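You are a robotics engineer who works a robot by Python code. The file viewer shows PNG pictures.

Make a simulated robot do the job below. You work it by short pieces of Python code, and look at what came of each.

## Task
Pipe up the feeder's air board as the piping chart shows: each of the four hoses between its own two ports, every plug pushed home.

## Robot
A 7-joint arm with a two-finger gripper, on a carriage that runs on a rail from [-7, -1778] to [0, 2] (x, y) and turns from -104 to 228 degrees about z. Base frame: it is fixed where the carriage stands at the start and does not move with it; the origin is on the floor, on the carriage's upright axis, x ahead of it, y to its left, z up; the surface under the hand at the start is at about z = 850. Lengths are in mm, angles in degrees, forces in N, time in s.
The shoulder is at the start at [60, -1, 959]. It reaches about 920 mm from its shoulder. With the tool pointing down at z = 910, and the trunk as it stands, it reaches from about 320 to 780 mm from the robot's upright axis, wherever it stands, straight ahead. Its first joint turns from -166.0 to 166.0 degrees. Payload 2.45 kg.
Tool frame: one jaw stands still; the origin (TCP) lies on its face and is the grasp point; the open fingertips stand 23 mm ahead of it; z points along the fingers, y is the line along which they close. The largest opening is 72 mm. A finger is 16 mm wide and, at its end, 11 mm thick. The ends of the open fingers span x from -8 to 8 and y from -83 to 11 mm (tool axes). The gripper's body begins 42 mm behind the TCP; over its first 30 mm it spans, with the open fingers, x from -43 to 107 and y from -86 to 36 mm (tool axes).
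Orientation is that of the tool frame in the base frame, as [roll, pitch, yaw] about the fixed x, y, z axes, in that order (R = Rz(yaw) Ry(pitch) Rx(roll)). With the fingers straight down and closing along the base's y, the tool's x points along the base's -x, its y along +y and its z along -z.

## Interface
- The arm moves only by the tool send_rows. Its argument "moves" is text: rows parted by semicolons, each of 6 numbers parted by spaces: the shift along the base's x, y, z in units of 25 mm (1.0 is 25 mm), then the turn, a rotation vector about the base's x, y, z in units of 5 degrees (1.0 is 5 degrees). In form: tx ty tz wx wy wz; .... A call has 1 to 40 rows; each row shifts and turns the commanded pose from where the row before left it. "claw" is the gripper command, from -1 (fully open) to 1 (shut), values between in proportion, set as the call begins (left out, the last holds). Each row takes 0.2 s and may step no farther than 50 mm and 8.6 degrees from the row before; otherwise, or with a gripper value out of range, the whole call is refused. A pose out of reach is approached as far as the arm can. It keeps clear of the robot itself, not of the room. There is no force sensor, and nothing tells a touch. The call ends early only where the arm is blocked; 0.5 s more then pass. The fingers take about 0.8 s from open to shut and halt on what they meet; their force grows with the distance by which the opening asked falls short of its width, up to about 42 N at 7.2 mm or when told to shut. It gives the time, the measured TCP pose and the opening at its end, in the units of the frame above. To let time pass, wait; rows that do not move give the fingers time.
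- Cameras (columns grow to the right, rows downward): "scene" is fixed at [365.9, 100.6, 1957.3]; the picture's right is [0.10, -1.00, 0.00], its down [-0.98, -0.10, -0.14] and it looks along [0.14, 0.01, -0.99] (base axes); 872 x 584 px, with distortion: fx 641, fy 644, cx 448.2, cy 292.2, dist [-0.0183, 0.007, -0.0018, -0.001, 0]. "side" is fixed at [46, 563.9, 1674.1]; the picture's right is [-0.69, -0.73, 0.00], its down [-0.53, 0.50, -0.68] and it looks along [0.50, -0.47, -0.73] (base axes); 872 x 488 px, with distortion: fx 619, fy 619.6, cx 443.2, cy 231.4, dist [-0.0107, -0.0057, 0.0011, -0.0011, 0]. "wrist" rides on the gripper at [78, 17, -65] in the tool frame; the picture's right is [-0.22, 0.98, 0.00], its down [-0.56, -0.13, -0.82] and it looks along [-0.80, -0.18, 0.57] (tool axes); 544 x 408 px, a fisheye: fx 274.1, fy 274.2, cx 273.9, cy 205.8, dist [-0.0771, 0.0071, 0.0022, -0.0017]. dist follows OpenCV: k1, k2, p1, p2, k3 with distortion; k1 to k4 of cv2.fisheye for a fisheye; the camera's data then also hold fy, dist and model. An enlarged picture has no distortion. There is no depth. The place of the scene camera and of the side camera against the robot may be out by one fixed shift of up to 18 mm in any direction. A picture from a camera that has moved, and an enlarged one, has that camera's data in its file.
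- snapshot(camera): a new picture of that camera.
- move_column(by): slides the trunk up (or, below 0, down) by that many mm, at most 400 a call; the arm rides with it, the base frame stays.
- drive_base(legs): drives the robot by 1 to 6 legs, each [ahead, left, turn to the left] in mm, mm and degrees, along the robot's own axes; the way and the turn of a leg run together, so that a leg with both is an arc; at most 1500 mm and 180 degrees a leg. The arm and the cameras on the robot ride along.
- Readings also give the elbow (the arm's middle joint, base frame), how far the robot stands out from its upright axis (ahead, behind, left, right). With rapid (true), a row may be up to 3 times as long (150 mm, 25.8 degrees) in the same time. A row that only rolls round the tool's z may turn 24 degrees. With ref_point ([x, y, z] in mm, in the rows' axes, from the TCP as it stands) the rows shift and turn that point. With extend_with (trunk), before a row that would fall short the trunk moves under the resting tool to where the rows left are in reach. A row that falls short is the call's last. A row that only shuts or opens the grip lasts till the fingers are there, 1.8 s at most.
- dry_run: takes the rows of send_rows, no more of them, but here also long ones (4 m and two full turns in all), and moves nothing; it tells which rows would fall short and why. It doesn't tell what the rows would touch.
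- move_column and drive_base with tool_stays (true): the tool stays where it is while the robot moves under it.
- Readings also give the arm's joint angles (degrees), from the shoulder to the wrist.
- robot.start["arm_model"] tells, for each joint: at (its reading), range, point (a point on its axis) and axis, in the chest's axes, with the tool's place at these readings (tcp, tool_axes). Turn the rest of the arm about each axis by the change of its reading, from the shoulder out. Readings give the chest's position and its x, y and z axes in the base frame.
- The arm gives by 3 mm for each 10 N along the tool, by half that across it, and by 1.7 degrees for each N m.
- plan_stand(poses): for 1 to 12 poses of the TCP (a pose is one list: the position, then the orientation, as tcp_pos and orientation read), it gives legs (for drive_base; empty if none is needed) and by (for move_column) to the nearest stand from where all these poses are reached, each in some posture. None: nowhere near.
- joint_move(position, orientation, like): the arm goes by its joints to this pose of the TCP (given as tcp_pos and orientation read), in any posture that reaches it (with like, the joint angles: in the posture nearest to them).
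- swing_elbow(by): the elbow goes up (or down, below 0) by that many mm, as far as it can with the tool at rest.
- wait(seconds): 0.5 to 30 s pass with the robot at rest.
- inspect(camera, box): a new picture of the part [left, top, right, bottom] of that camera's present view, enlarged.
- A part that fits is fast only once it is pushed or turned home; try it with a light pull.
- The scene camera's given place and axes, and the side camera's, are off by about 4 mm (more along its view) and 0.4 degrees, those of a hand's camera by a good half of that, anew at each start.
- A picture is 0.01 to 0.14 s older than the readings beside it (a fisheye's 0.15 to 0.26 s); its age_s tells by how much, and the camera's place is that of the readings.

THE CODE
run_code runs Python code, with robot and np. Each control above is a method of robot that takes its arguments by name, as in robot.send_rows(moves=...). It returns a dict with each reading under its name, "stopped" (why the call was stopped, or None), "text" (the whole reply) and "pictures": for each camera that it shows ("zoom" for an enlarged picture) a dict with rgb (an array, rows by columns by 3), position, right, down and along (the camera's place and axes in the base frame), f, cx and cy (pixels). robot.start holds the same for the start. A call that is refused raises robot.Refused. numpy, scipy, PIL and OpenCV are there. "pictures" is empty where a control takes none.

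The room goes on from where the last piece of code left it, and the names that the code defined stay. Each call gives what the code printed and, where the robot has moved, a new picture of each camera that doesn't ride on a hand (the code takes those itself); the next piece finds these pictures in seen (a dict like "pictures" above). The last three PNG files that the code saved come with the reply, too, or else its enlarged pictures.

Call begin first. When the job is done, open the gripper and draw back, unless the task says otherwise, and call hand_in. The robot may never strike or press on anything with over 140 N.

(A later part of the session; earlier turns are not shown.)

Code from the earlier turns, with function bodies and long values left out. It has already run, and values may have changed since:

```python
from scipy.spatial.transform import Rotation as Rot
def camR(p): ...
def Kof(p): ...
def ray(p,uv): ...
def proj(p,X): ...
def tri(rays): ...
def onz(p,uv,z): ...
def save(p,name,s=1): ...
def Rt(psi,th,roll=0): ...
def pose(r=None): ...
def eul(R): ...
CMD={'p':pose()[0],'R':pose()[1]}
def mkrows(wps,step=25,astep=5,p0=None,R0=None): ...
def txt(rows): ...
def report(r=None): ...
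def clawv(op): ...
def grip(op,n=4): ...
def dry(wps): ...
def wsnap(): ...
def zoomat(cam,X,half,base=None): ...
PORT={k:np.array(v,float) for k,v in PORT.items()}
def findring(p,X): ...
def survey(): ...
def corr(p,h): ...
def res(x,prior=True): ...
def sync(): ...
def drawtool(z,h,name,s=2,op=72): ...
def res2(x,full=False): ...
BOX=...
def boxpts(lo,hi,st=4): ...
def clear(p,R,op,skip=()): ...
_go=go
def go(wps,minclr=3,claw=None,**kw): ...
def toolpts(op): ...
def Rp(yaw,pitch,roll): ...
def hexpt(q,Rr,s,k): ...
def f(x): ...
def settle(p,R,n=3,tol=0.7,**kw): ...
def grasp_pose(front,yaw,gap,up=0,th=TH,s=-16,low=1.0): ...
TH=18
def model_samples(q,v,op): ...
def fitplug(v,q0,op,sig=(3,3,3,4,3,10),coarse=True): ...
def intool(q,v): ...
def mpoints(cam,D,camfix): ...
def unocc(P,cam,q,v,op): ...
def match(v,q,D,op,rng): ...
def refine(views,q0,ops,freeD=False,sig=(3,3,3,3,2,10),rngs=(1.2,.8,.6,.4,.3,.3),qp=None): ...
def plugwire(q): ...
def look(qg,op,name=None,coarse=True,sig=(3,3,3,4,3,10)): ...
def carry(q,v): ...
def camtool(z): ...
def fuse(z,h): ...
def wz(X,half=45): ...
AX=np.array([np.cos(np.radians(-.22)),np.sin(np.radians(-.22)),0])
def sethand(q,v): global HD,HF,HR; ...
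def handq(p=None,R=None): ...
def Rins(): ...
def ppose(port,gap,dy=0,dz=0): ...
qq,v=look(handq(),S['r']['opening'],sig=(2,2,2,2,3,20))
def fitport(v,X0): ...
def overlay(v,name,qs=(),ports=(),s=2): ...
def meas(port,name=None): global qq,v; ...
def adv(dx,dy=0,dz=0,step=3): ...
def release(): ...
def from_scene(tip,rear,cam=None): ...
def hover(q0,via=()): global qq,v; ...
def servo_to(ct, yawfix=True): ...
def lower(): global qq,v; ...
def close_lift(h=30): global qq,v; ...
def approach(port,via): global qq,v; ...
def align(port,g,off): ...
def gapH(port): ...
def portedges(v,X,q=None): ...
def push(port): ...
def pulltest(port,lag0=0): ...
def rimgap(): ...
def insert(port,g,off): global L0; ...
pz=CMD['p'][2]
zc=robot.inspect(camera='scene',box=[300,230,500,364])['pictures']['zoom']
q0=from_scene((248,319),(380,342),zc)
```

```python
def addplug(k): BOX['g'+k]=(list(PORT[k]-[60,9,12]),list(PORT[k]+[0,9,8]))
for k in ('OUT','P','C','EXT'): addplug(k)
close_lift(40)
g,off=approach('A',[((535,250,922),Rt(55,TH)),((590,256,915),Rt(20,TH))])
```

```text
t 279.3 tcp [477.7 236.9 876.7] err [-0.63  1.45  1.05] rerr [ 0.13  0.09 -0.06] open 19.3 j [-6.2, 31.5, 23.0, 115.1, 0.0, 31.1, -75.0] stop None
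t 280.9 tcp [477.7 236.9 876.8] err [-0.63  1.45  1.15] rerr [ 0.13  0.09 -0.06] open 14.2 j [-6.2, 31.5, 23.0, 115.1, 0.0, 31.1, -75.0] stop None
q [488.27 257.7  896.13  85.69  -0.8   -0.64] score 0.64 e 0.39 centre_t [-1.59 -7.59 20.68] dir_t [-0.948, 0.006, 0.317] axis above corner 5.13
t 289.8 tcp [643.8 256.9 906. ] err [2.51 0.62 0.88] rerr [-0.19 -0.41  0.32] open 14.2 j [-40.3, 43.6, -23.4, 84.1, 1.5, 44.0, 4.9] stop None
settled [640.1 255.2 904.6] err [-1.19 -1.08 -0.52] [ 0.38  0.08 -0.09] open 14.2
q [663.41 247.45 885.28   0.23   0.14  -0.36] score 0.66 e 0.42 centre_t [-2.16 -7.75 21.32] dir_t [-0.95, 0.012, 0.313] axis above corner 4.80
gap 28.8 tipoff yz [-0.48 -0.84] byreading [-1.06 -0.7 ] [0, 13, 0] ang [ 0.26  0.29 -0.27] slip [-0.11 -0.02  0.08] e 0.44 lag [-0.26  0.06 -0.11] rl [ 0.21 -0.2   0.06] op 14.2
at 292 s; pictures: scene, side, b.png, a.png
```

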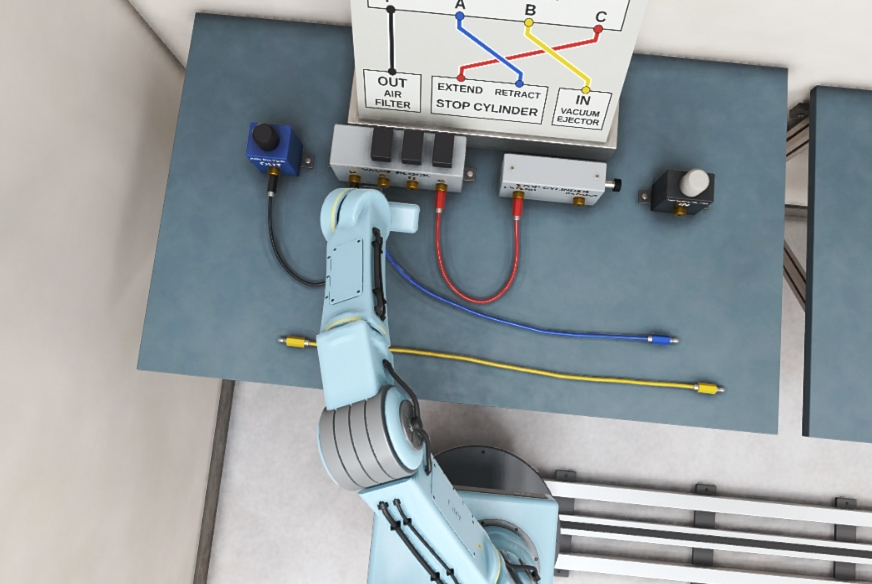

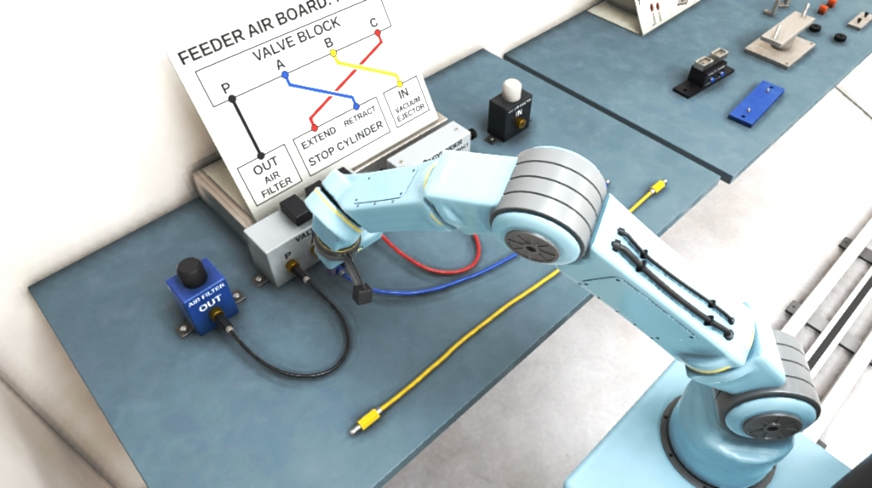

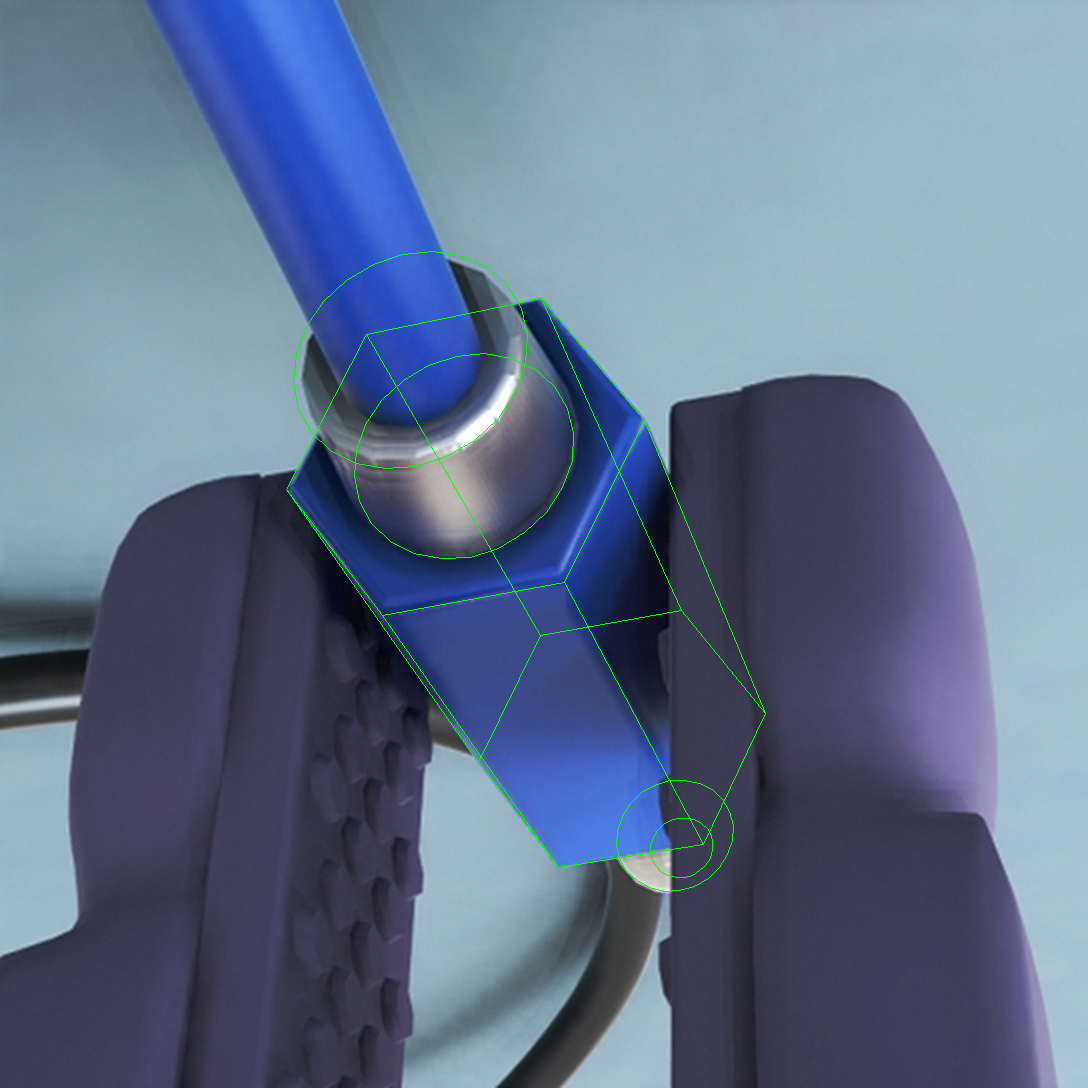

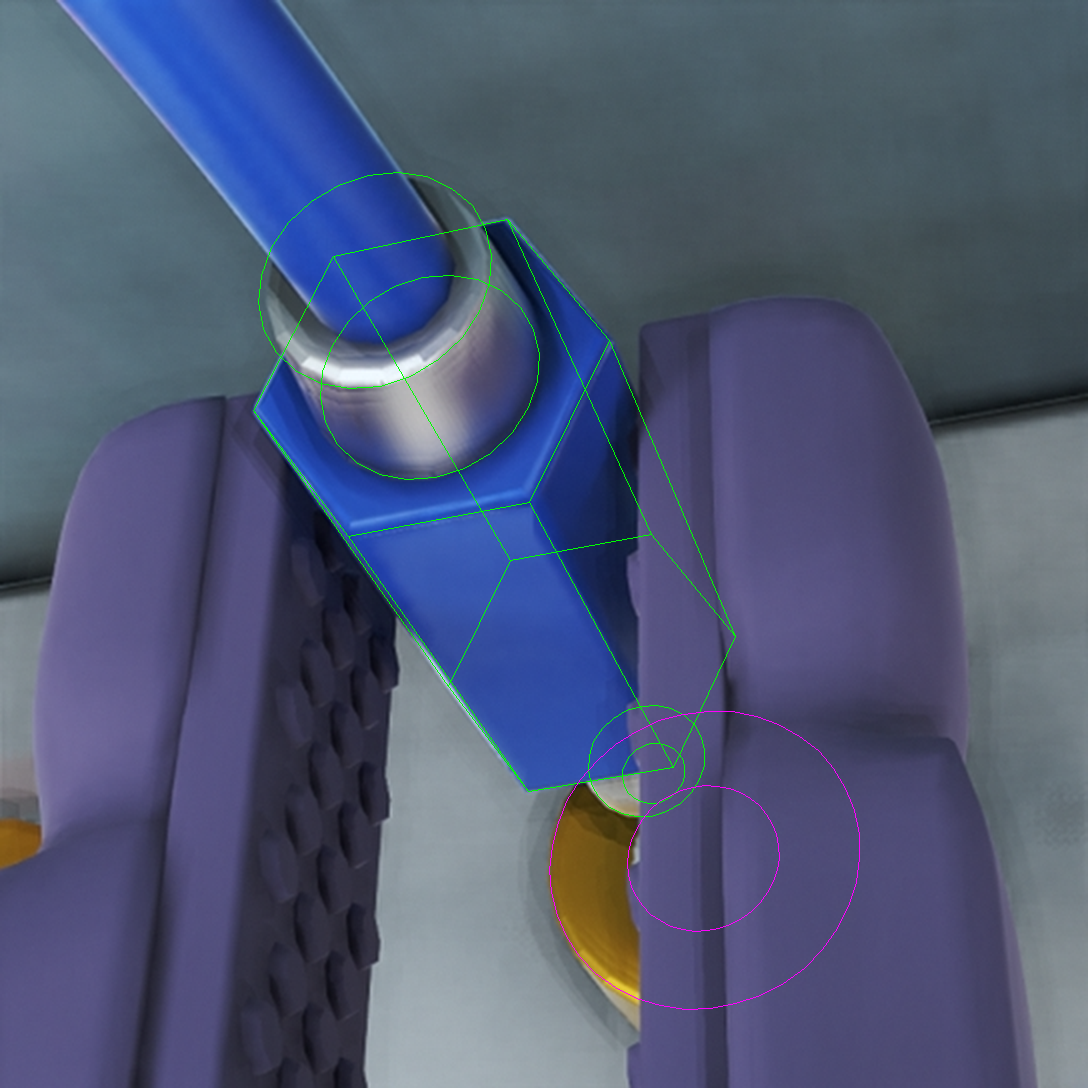

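```python
insert('A',g,off)
```

```text
gap 20.4 tipoff yz [-0.38  0.74] byreading [ 0.11 -0.53] [3, 5, 5] ang [ 0.29  0.27 -0.36] slip [ 0.02  0.01 -0.01] e 0.45 lag [-1.04 -0.75  0.49] rl [ 0.09 -0.2   0.03] op 14.2
gap 19.7 tipoff yz [-0.01  0.99] byreading [ 0.15 -0.25] [6, 5, 5] ang [ 0.15  0.32 -0.39] slip [ 0.02 -0.04 -0.04] e 0.45 lag [ 0.16 -0.55 -0.4 ] rl [ 0.16 -0.17 -0.03] op 14.2
gap 18.2 tipoff yz [-0.09  0.65] byreading [-0.01  0.48] [7, 5, 5] ang [ 0.14  0.34 -0.32] slip [-0.02 -0.05 -0.01] e 0.46 lag [ 0.46 -0.38 -1.96] rl [ 0.16 -0.2   0.01] op 14.2
gap 16.6 tipoff yz [-0.75 -1.06] byreading [-0.75 -1.06] [0, 5, 6] ang [ 0.2   0.3  -0.22] slip [ 0.01 -0.02 -0.01] e 0.45 lag [-0.49  0.48 -1.  ] rl [ 0.18 -0.19  0.02] op 14.2
gap 16.3 tipoff yz [-0.35  0.2 ] byreading [-0.82 -0.6 ] [7, 4, 5] ang [ 0.02  0.39 -0.46] slip [ 0.02 -0.11 -0.05] e 0.45 lag [-0.45  1.06 -0.49] rl [ 0.2  -0.24  0.02] op 14.2
gap 13.0 tipoff yz [-1.37 -0.3 ] byreading [-1.37 -0.3 ] [0, 0, 8] ang [-0.07  0.32 -0.64] slip [ 0.08 -0.12 -0.09] e 0.46 lag [ 0.11  1.55 -0.81] rl [ 0.21 -0.2   0.  ] op 14.2
   gapH 12.9 lag 0.1
gap 11.6 tipoff yz [-0.48  0.34] byreading [-0.65 -0.39] [1, 0, 12] ang [-0.18  0.07 -1.01] slip [ 0.18 -0.17 -0.17] e 0.42 lag [ 2.52  0.78 -0.83] rl [0.25 0.01 0.05] op 14.2
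   gapH 11.3 lag 2.5
gap 7.4 tipoff yz [-0.54  0.36] byreading [ 1.   -0.43] [0, 0, 15] ang [-0.26  0.05 -0.09] slip [ 0.53 -0.01 -0.58] e 0.44 lag [ 1.83 -0.72 -0.54] rl [0.29 0.06 0.08] op 14.2
   gapH 6.7 lag 1.8
gap 5.9 tipoff yz [-0.31  0.58] byreading [0.26 0.04] [0, 0, 13] ang [-0.62 -0.31  0.1 ] slip [ 0.49 -0.08 -0.48] e 0.46 lag [ 4.29 -0.3  -1.29] rl [ 0.22  0.37 -0.25] op 14.2
   gapH 5.3 lag 4.3
gap 3.1 tipoff yz [-0.55  0.99] byreading [-0.55  0.99] 0 ang [-0.52 -0.28  0.12] slip [ 0.5  -0.07 -0.47] e 0.47 lag [ 3.56  0.57 -2.23] rl [ 0.23  0.32 -0.16] op 14.2
   gapH 2.5 lag 3.6
gap 0.3 tipoff yz [0.62 0.1 ] byreading [0.62 0.1 ] 0 ang [-0.53 -0.31 -0.05] slip [ 0.33 -0.13 -0.28] e 0.46 lag [ 2.96 -0.65 -1.47] rl [ 0.29  0.32 -0.16] op 14.2
   gapH -0.1 lag 3.0
gap 0.2 tipoff yz [0.66 0.2 ] byreading [0.66 0.2 ] 0 ang [-0.54 -0.34 -0.11] slip [ 0.34 -0.13 -0.3 ] e 0.46 lag [ 4.77 -0.71 -1.59] rl [ 0.29  0.35 -0.17] op 14.2
   gapH -0.3 lag 4.8
gap 0.0 tipoff yz [-0.07 -0.34] byreading [-0.07 -0.34] 0 ang [-0.67 -0.58 -0.18] slip [ 0.32 -0.17 -0.28] e 0.46 lag [ 6.07 -0.13 -1.2 ] rl [ 0.17  0.61 -0.28] op 14.2
rim [ 9.92 10.04 10.48] [ 9.9  10.   10.42]
gap -0.1 tipoff yz [-0.35  0.32] byreading [-0.35  0.32] 0 ang [-0.29  0.56 -0.01] slip [ 0.3  -0.12 -0.32] e 0.46 lag [-2.68  0.5  -1.1 ] rl [ 0.2  -0.49  0.14] op 14.2
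   after pull gapH -0.5
rim after pull [10.12 10.22 10.72]
at 307 s; pictures: scene, side, a.png, b.png, c.png
```

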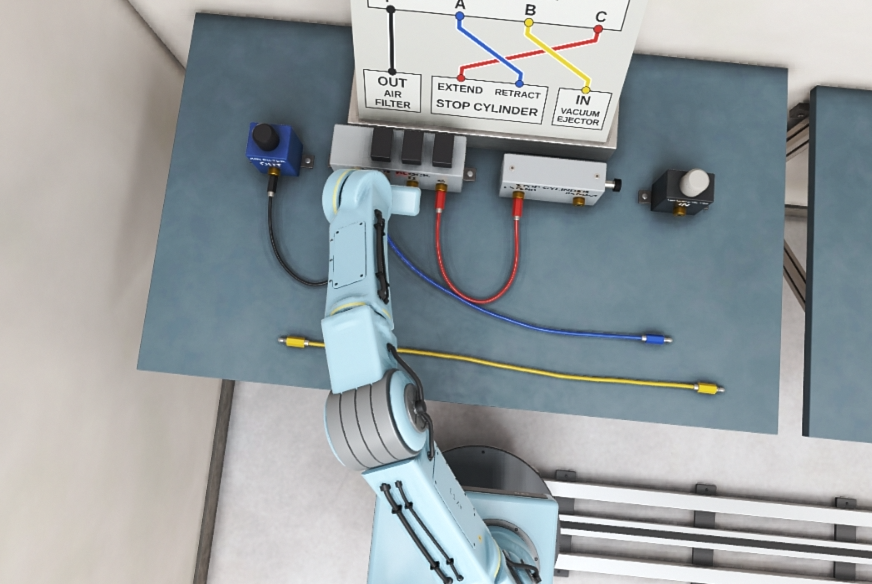

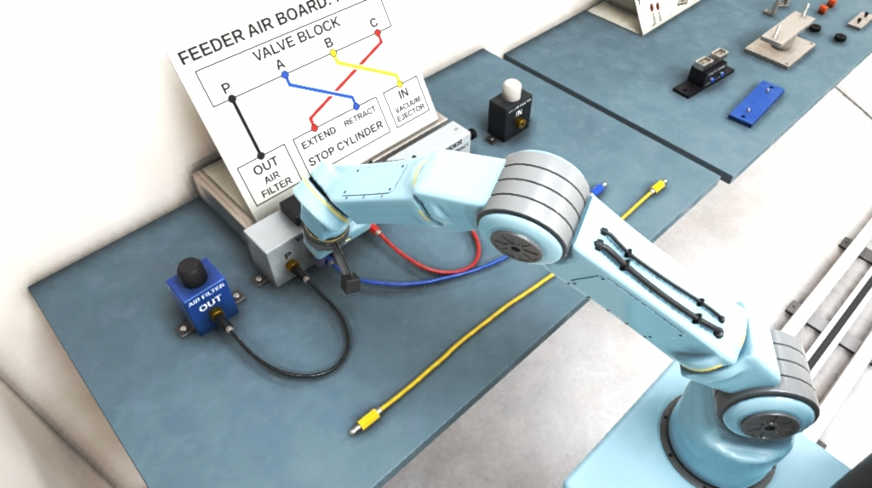

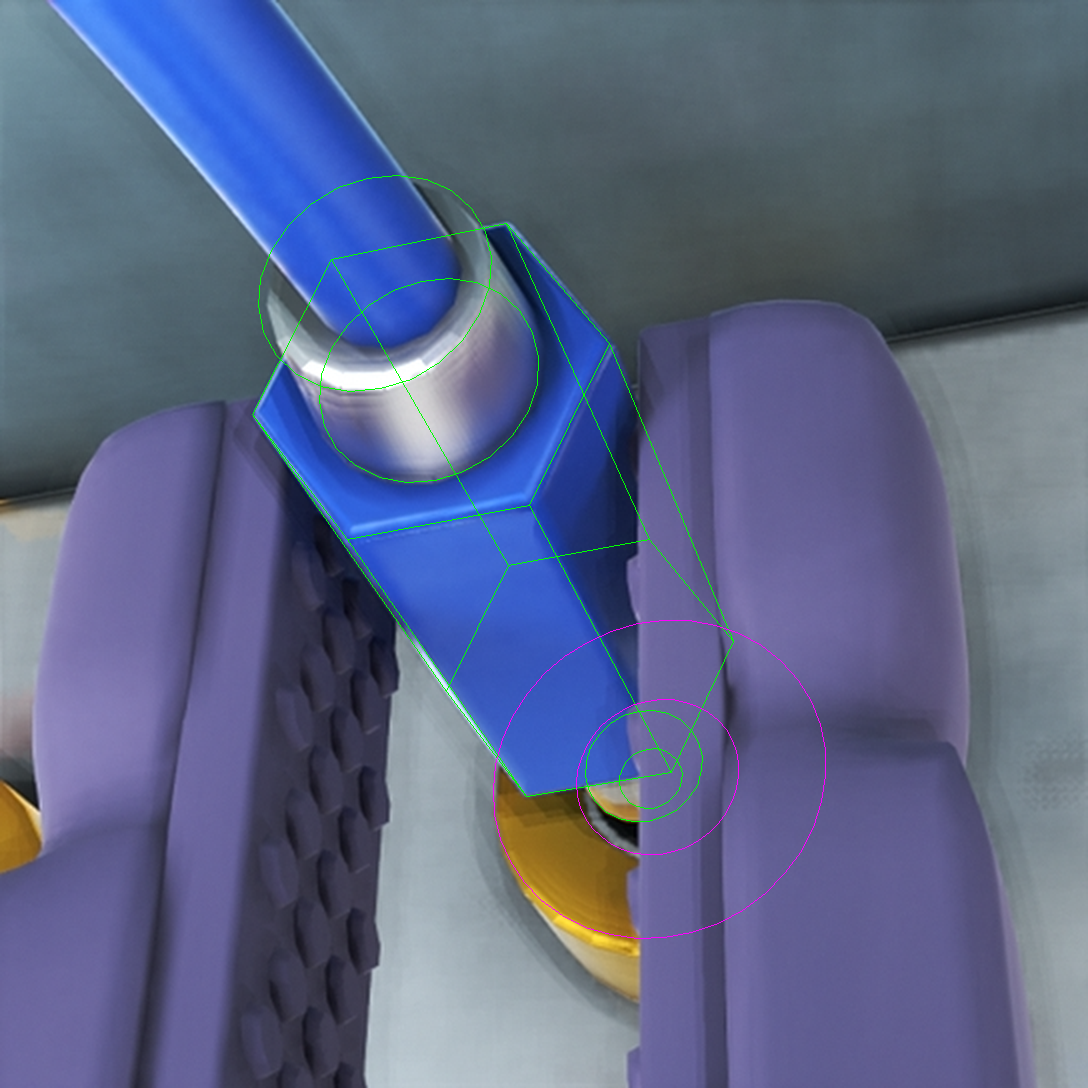

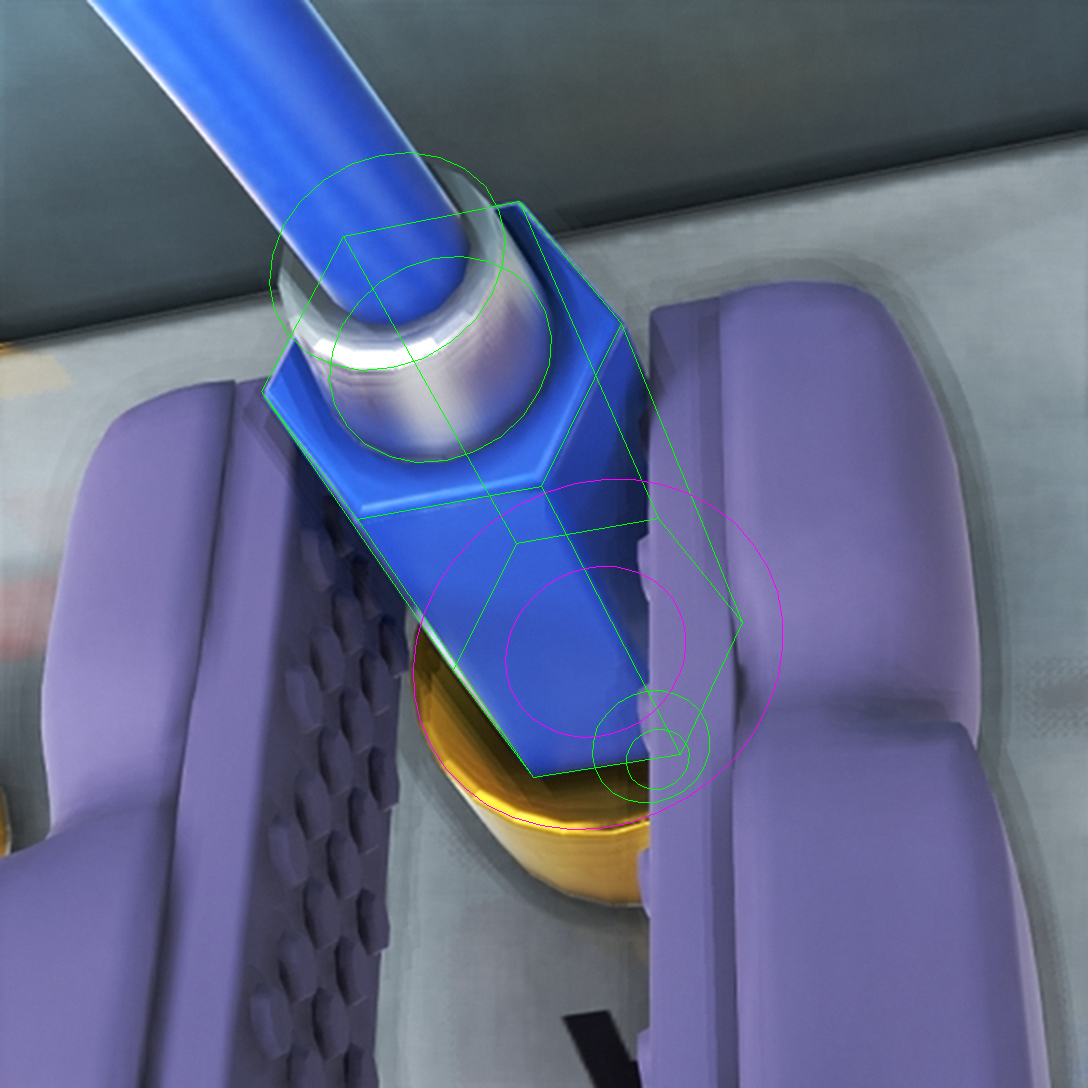

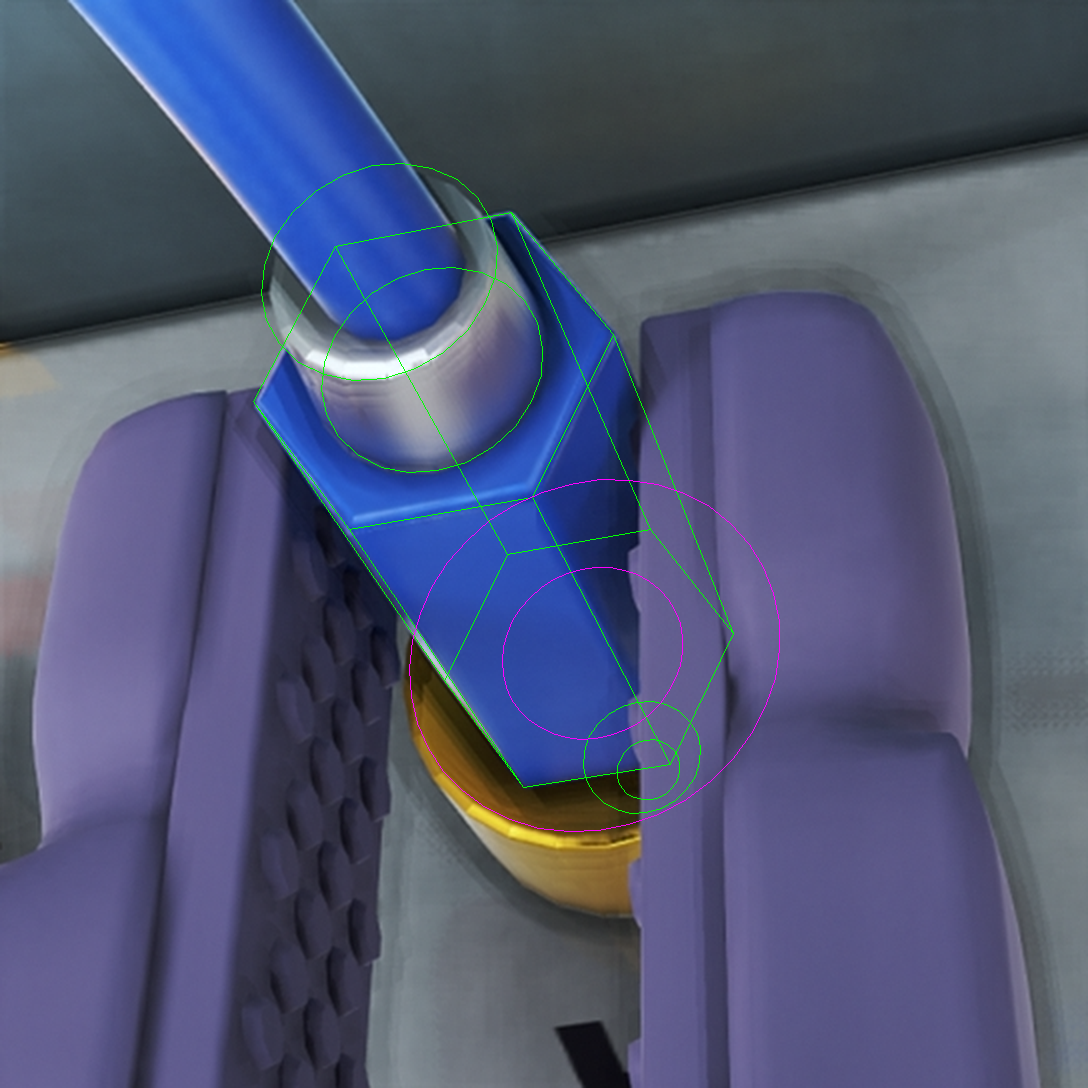

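```python
release(); addplug('A')
go([((590,150,1000),Rt(-20,TH))])
zc=robot.inspect(camera='scene',box=[580,285,740,392])['pictures']['zoom']; save(zc,'c.png')
```

```text
t 309.0 tcp [669.  256.9 905.7] err [0.18 0.43 1.36] rerr [0.18 0.09 0.02] open 28.4 j [-37.4, 46.9, -22.3, 77.1, 0.8, 48.6, 3.1] stop None
t 311.2 tcp [651.9 260.5 955.6] err [-0.92  0.03  1.26] rerr [0.18 0.09 0.02] open 28.4 j [-39.5, 42.0, -23.8, 77.5, -2.4, 54.0, 3.0] stop None
t 313.1 tcp [ 590.3  151.1 1000.9] err [0.3 1.1 0.9] rerr [-0.16 -0.16  0.07] open 28.4 j [-43.8, 29.0, -34.5, 95.6, -5.8, 52.2, 16.0] stop None
at 313 s; pictures: scene, side, c.png
```

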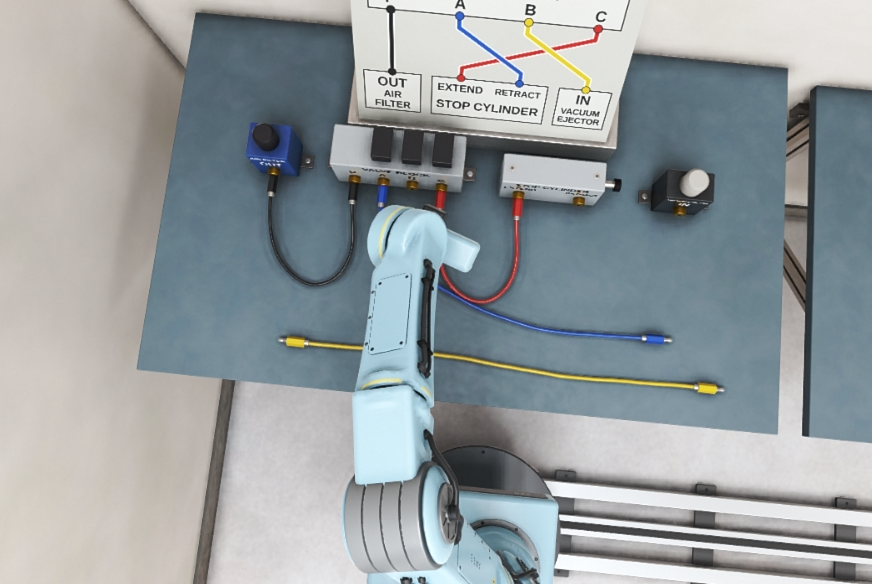

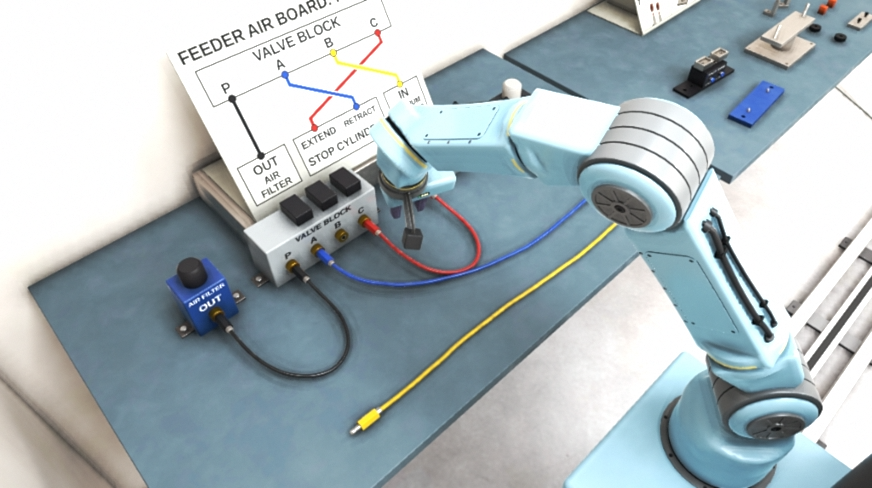

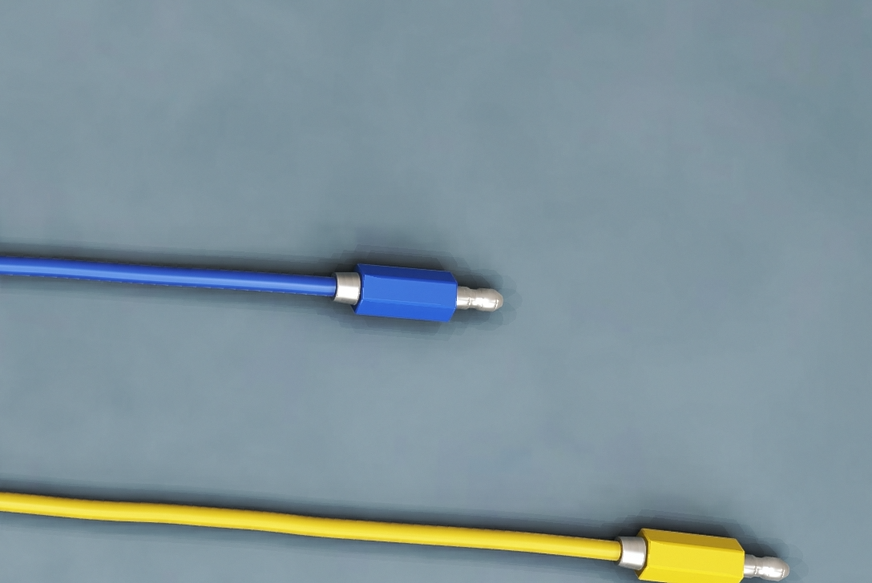

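```python
q0=from_scene((503,301),(335,286),zc); print(q0)
hover(q0,[((520,-150,990),Rt(-75,TH))])
lower()
```

```text
[ 477.83 -256.98  857.    -89.56    0.      0.  ]
t 318.2 tcp [ 491.  -235.1  897.2] err [ 1.24 -0.18 -0.15] rerr [-0.2  -0.29  0.35] open 28.4 j [-13.3, 38.4, -50.2, 111.9, 13.2, 39.3, 32.9] stop None
q [ 478.47 -253.69  858.03  -89.54   -0.29   -0.95] score 0.55 e 0.43 centre_t [  8.95 -13.05  39.04] dir_t [-0.948, -0.007, 0.317] axis above corner -15.54
q [ 477.61 -252.42  858.01  -89.45   -0.38   -0.75] score 0.54 e 0.45 centre_t [  1.49 -11.79  26.13] dir_t [-0.948, 0.002, 0.318] axis above corner -0.95
q [ 477.76 -252.61  857.32  -89.6    -0.34   -1.1 ] score 0.55 e 0.33 centre_t [ -1.6  -10.73  19.91] dir_t [-0.948, 0.0, 0.318] axis above corner 5.94
t 321.5 tcp [ 487.8 -229.7  875.6] err [-0.17  0.37 -0.02] rerr [-0.54  0.15  0.26] open 28.4 j [-12.9, 40.2, -48.7, 113.1, 15.3, 36.6, 33.7] stop None
at 322 s; pictures: scene, side, a.png
```

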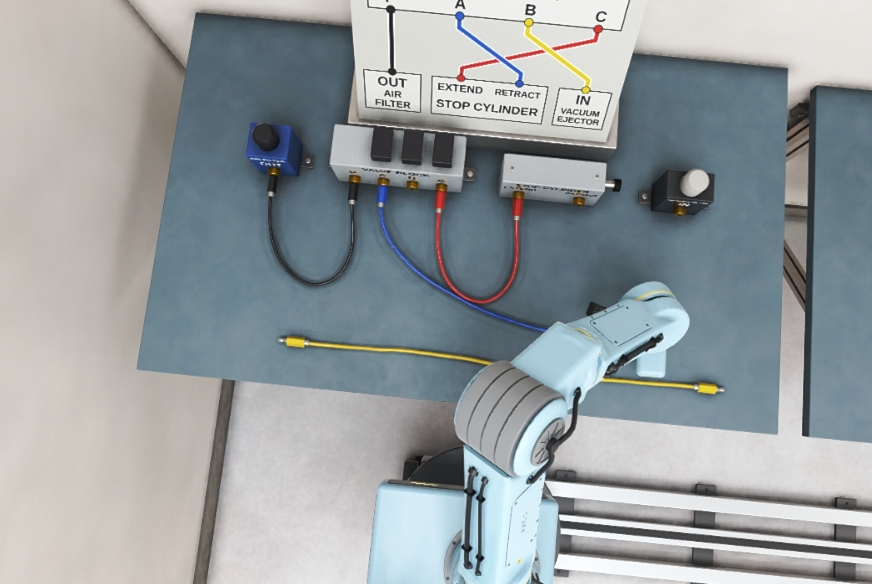

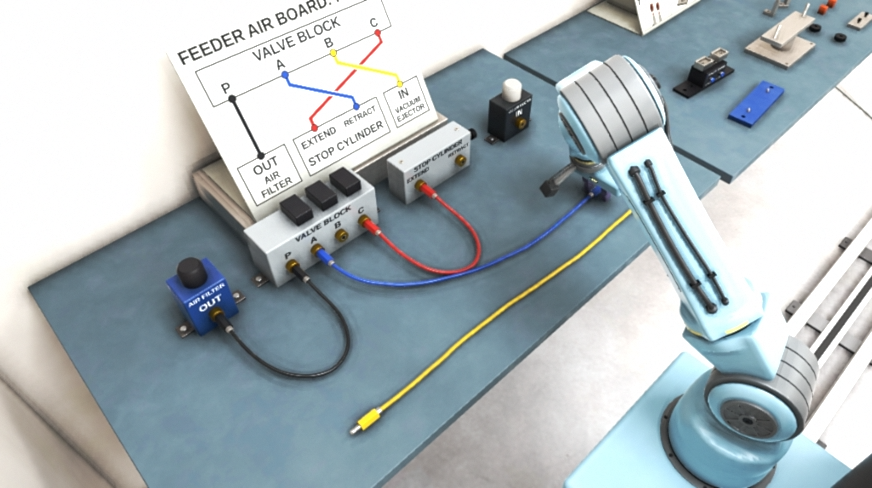

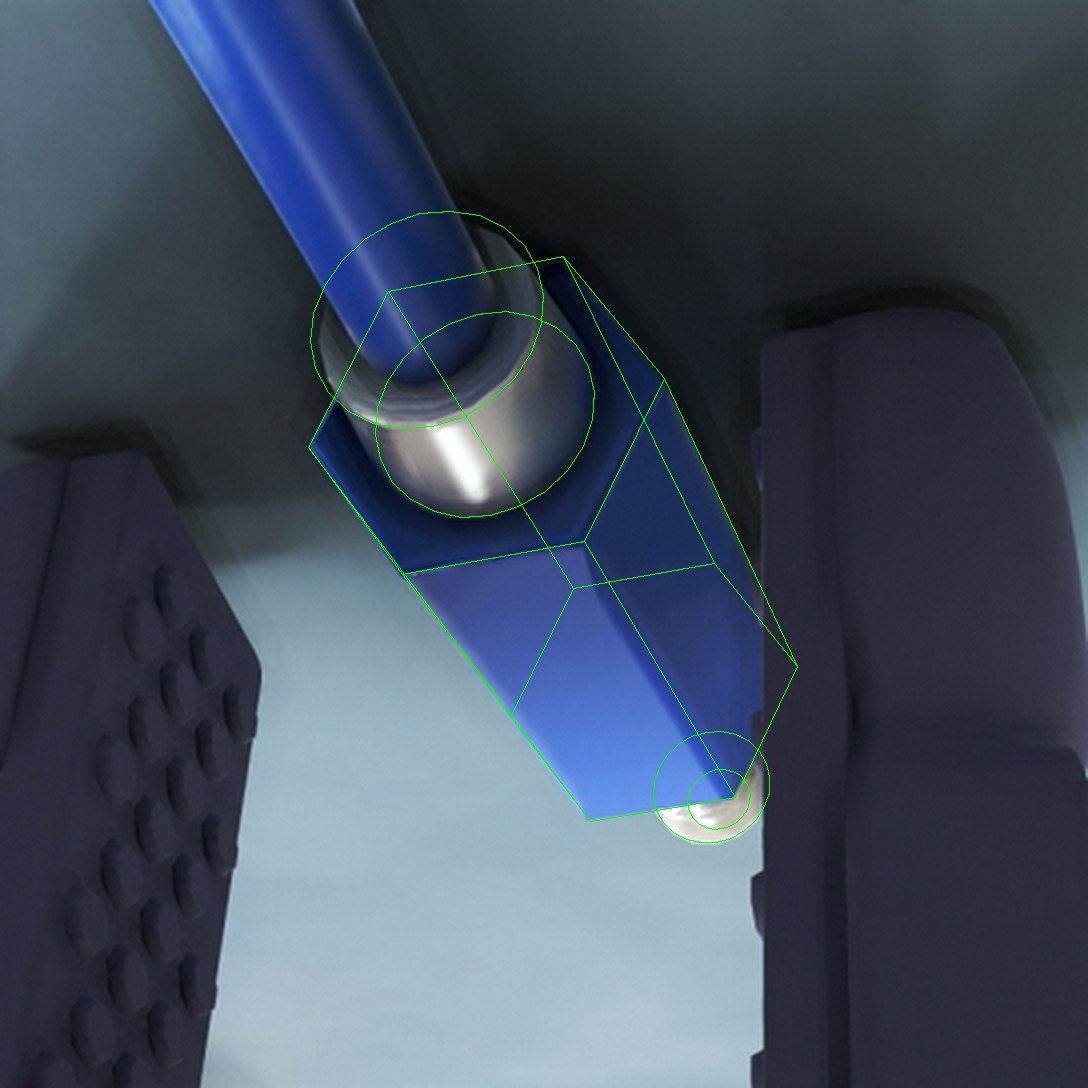

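```python
close_lift(32)
g,off=approach('RET',[((545,-175,912),Rt(-58,TH)),((600,-112,910),Rt(-22,TH))])
```

```text
t 322.8 tcp [ 486.2 -229.3  876. ] err [0.36 0.83 0.16] rerr [-0.24  0.06  0.19] open 19.2 j [-12.6, 39.6, -48.4, 113.7, 15.6, 36.2, 33.4] stop None
t 324.4 tcp [ 486.7 -229.3  876. ] err [0.86 0.83 0.16] rerr [-0.14  0.06  0.19] open 14.1 j [-12.6, 39.7, -48.4, 113.6, 15.6, 36.3, 33.4] stop None
q [ 480.31 -253.55  888.15  -89.41   -0.13    0.72] score 0.60 e 0.35 centre_t [-1.19 -7.55 20.61] dir_t [-0.951, 0.004, 0.309] axis above corner 5.09
t 333.3 tcp [640.4 -81.8 903.7] err [ 0.21 -0.97 -1.24] rerr [-0.29 -0.21 -0.17] open 14.1 j [4.0, 35.5, -6.7, 97.3, 3.7, 34.8, -27.4] stop None
settled [641.2 -81.6 907.4] err [ 1.01 -0.77  2.46] [-0.29 -0.31 -0.27] open 14.1
q [663.73 -89.42 886.87  -0.55   0.85   0.43] score 0.64 e 0.44 centre_t [-1.82 -7.78 21.33] dir_t [-0.954, -0.002, 0.299] axis above corner 4.66
gap 26.8 tipoff yz [-1.05  1.31] byreading [-1.05  1.31] [0, 10, 0] ang [-0.54  0.84  0.4 ] slip [-0.04 -0.04  0.07] e 0.44 lag [-1.55  1.43  0.06] rl [-0.19 -0.47  0.04] op 14.1
at 335 s; pictures: scene, side, b.png, a.png
```

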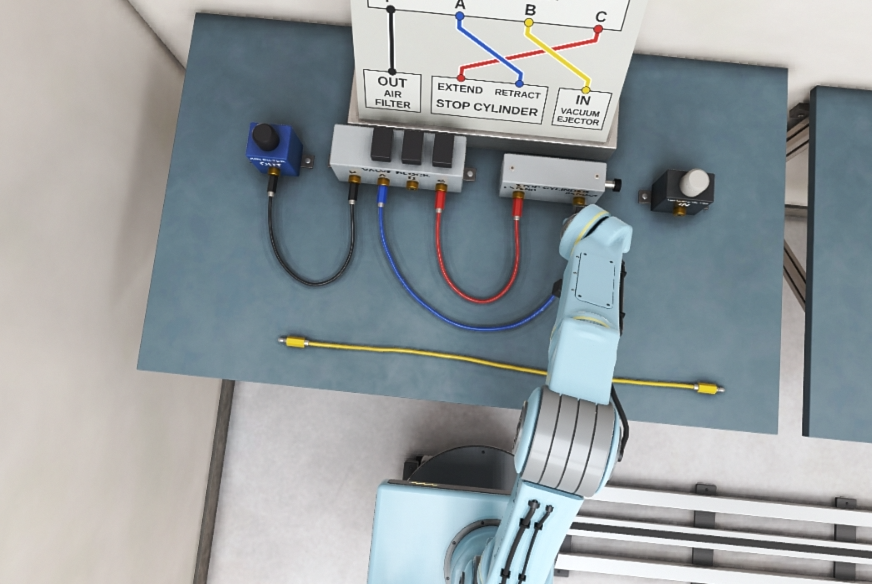

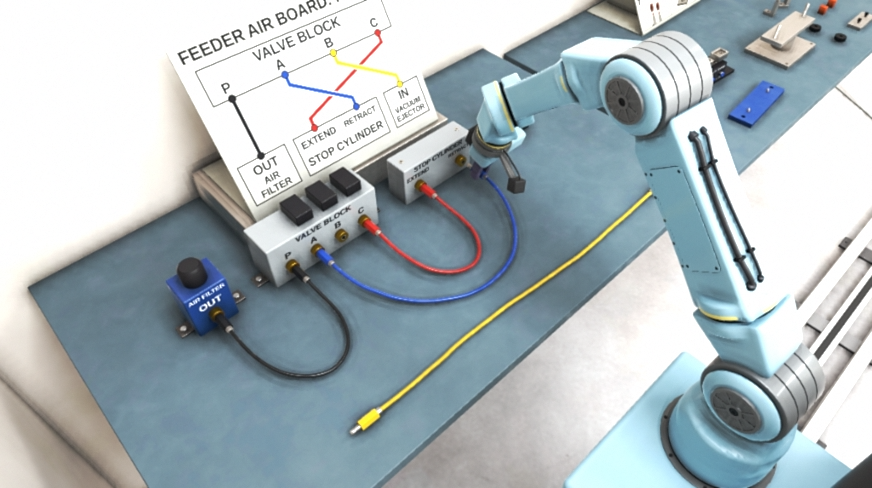

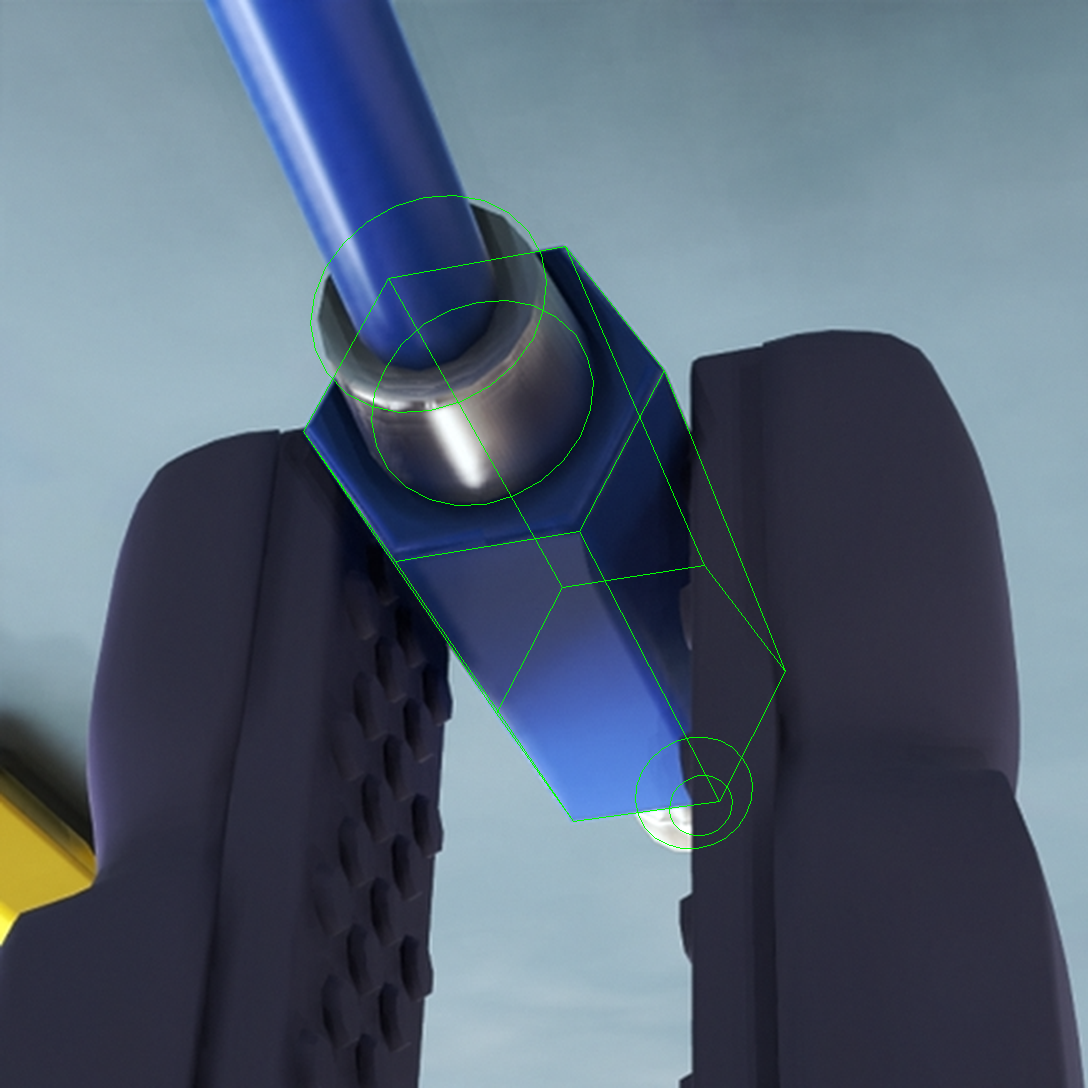

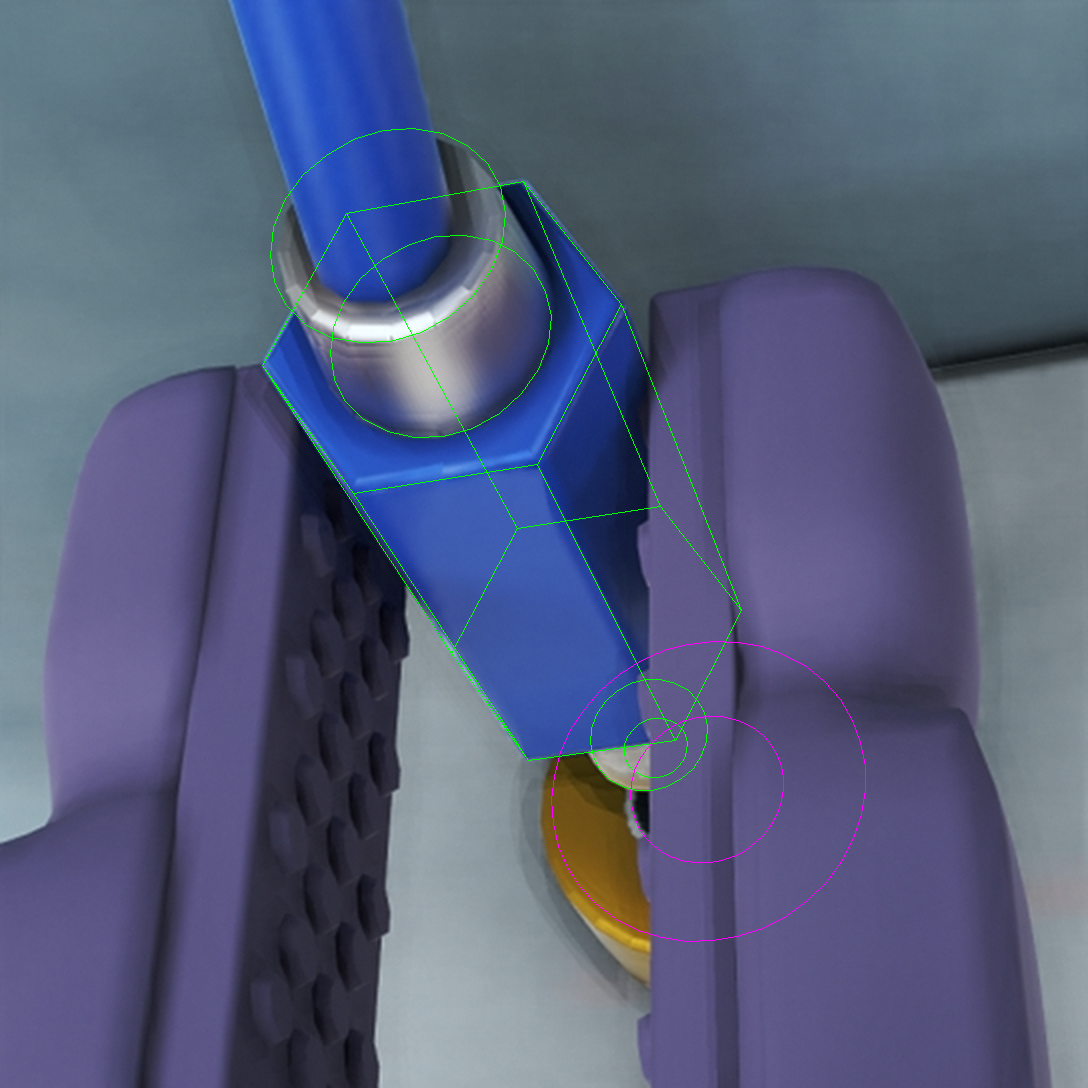

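```python
def level():
    Rq=Rp(*qq[3:6]); rv=np.cross(Rq[:,0],AX); dR=Rot.from_rotvec(rv*.8).as_matrix(); tip=qq[:3]+14*Rq[:,0]
    a=tip-v['tcp']; _go([(CMD['p']+a-dR@a,dR@CMD['R'])],quiet=True)
level(); g,off=meas('RET'); insert('RET',g,off)
```

```text
gap 26.8 tipoff yz [-0.12  0.11] byreading [-0.07  1.18] [6, 11, 0] ang [-0.19 -0.11  0.95] slip [-0.04  0.02  0.  ] e 0.42 lag [-1.63  0.7   0.02] rl [ 0.24 -0.17  0.11] op 14.1
gap 20.2 tipoff yz [-1.1  -0.96] byreading [-0.56  0.02] [5, 8, 0] ang [-0.15  0.04  0.8 ] slip [-0.1  -0.02  0.12] e 0.43 lag [-2.25  1.24  1.1 ] rl [ 0.17 -0.31  0.13] op 14.1
gap 19.3 tipoff yz [0.32 0.77] byreading [1.16 0.61] [12, 6, 1] ang [-0.22 -0.07  0.7 ] slip [-0.12 -0.06  0.13] e 0.45 lag [-1.42  0.37  1.24] rl [ 0.16 -0.22  0.12] op 14.1
gap 19.2 tipoff yz [ 0.55 -0.02] byreading [ 0.05 -0.78] [15, 7, 1] ang [-0.23 -0.07  0.8 ] slip [-0.09 -0.05  0.12] e 0.45 lag [-0.27  1.19  1.98] rl [ 0.15 -0.22  0.08] op 14.1
gap 14.2 tipoff yz [-1.89  1.  ] byreading [-1.89  1.  ] 0 ang [-0.18  0.09  0.86] slip [-0.11 -0.02  0.12] e 0.44 lag [-1.22  3.18  0.29] rl [ 0.21 -0.34  0.1 ] op 14.1
   gapH 14.3 lag -1.2
gap 11.9 tipoff yz [-0.05 -0.13] byreading [-0.05 -0.13] [6, 0, 5] ang [-0.23 -0.07  0.84] slip [ 0.17 -0.04 -0.16] e 0.42 lag [0.11 1.32 1.53] rl [ 0.19 -0.23  0.17] op 14.1
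   gapH 11.7 lag 0.1
gap 9.7 tipoff yz [-0.35  0.53] byreading [0.44 0.9 ] [0, 0, 14] ang [-0.36 -0.43  0.5 ] slip [ 0.4   0.01 -0.34] e 0.42 lag [1.56 0.8  0.4 ] rl [0.18 0.04 0.11] op 14.1
   gapH 9.2 lag 1.6
gap 5.9 tipoff yz [-0.73 -0.1 ] byreading [0.25 1.19] [0, 0, 12] ang [-0.39 -0.47  0.66] slip [ 0.48  0.02 -0.39] e 0.43 lag [1.62 0.99 0.12] rl [0.22 0.06 0.09] op 14.1
   gapH 5.3 lag 1.6
gap 5.5 tipoff yz [-0.01  0.75] byreading [-0.01  0.75] [0, 0, 10] ang [-0.63 -0.93  1.27] slip [ 0.7   0.08 -0.58] e 0.40 lag [2.87 1.17 0.42] rl [ 0.18  0.44 -0.06] op 14.1
   gapH 4.7 lag 2.9
gap 4.0 tipoff yz [-0.7   0.14] byreading [-0.7   0.14] [0, 0, 8] ang [-0.69 -1.05  1.27] slip [ 0.68  0.09 -0.57] e 0.43 lag [3.34 1.8  0.94] rl [ 0.19  0.58 -0.18] op 14.1
   gapH 3.2 lag 3.3
gap 0.4 tipoff yz [-0.31  0.04] byreading [-0.31  0.04] 0 ang [-0.59 -0.7   1.26] slip [ 0.51  0.03 -0.38] e 0.43 lag [2.03 1.4  1.16] rl [ 0.17  0.17 -0.06] op 14.1
   gapH -0.2 lag 2.0
gap -0.2 tipoff yz [-0.28 -0.02] byreading [-0.28 -0.02] 0 ang [-0.56 -0.9   1.35] slip [ 0.45  0.01 -0.31] e 0.43 lag [3.44 1.42 1.03] rl [ 0.28  0.37 -0.01] op 14.1
   gapH -0.8 lag 3.4
gap -0.3 tipoff yz [-0.4  -0.14] byreading [-0.4  -0.14] 0 ang [-0.66 -1.17  1.58] slip [ 0.45  0.01 -0.31] e 0.42 lag [5.25 1.51 0.96] rl [ 0.39  0.63 -0.12] op 14.1
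   gapH -0.8 lag 5.2
gap -0.4 tipoff yz [-0.25  0.02] byreading [-0.25  0.02] 0 ang [-0.71 -1.26  1.49] slip [ 0.43  0.01 -0.3 ] e 0.42 lag [6.6  1.33 0.72] rl [ 0.45  0.75 -0.17] op 14.1
rim [9.78 9.76 9.7 ] [ 9.8  10.32  9.74]
gap 0.5 tipoff yz [-0.33  0.5 ] byreading [-0.33  0.5 ] 0 ang [-0.33 -0.25  1.25] slip [ 0.46  0.01 -0.32] e 0.43 lag [-1.44  1.6   0.94] rl [ 0.19 -0.28  0.2 ] op 14.1
   after pull gapH -0.0
rim after pull [9.96 9.9  9.82]
at 352 s; pictures: scene, side, a.png, b.png, c.png
```

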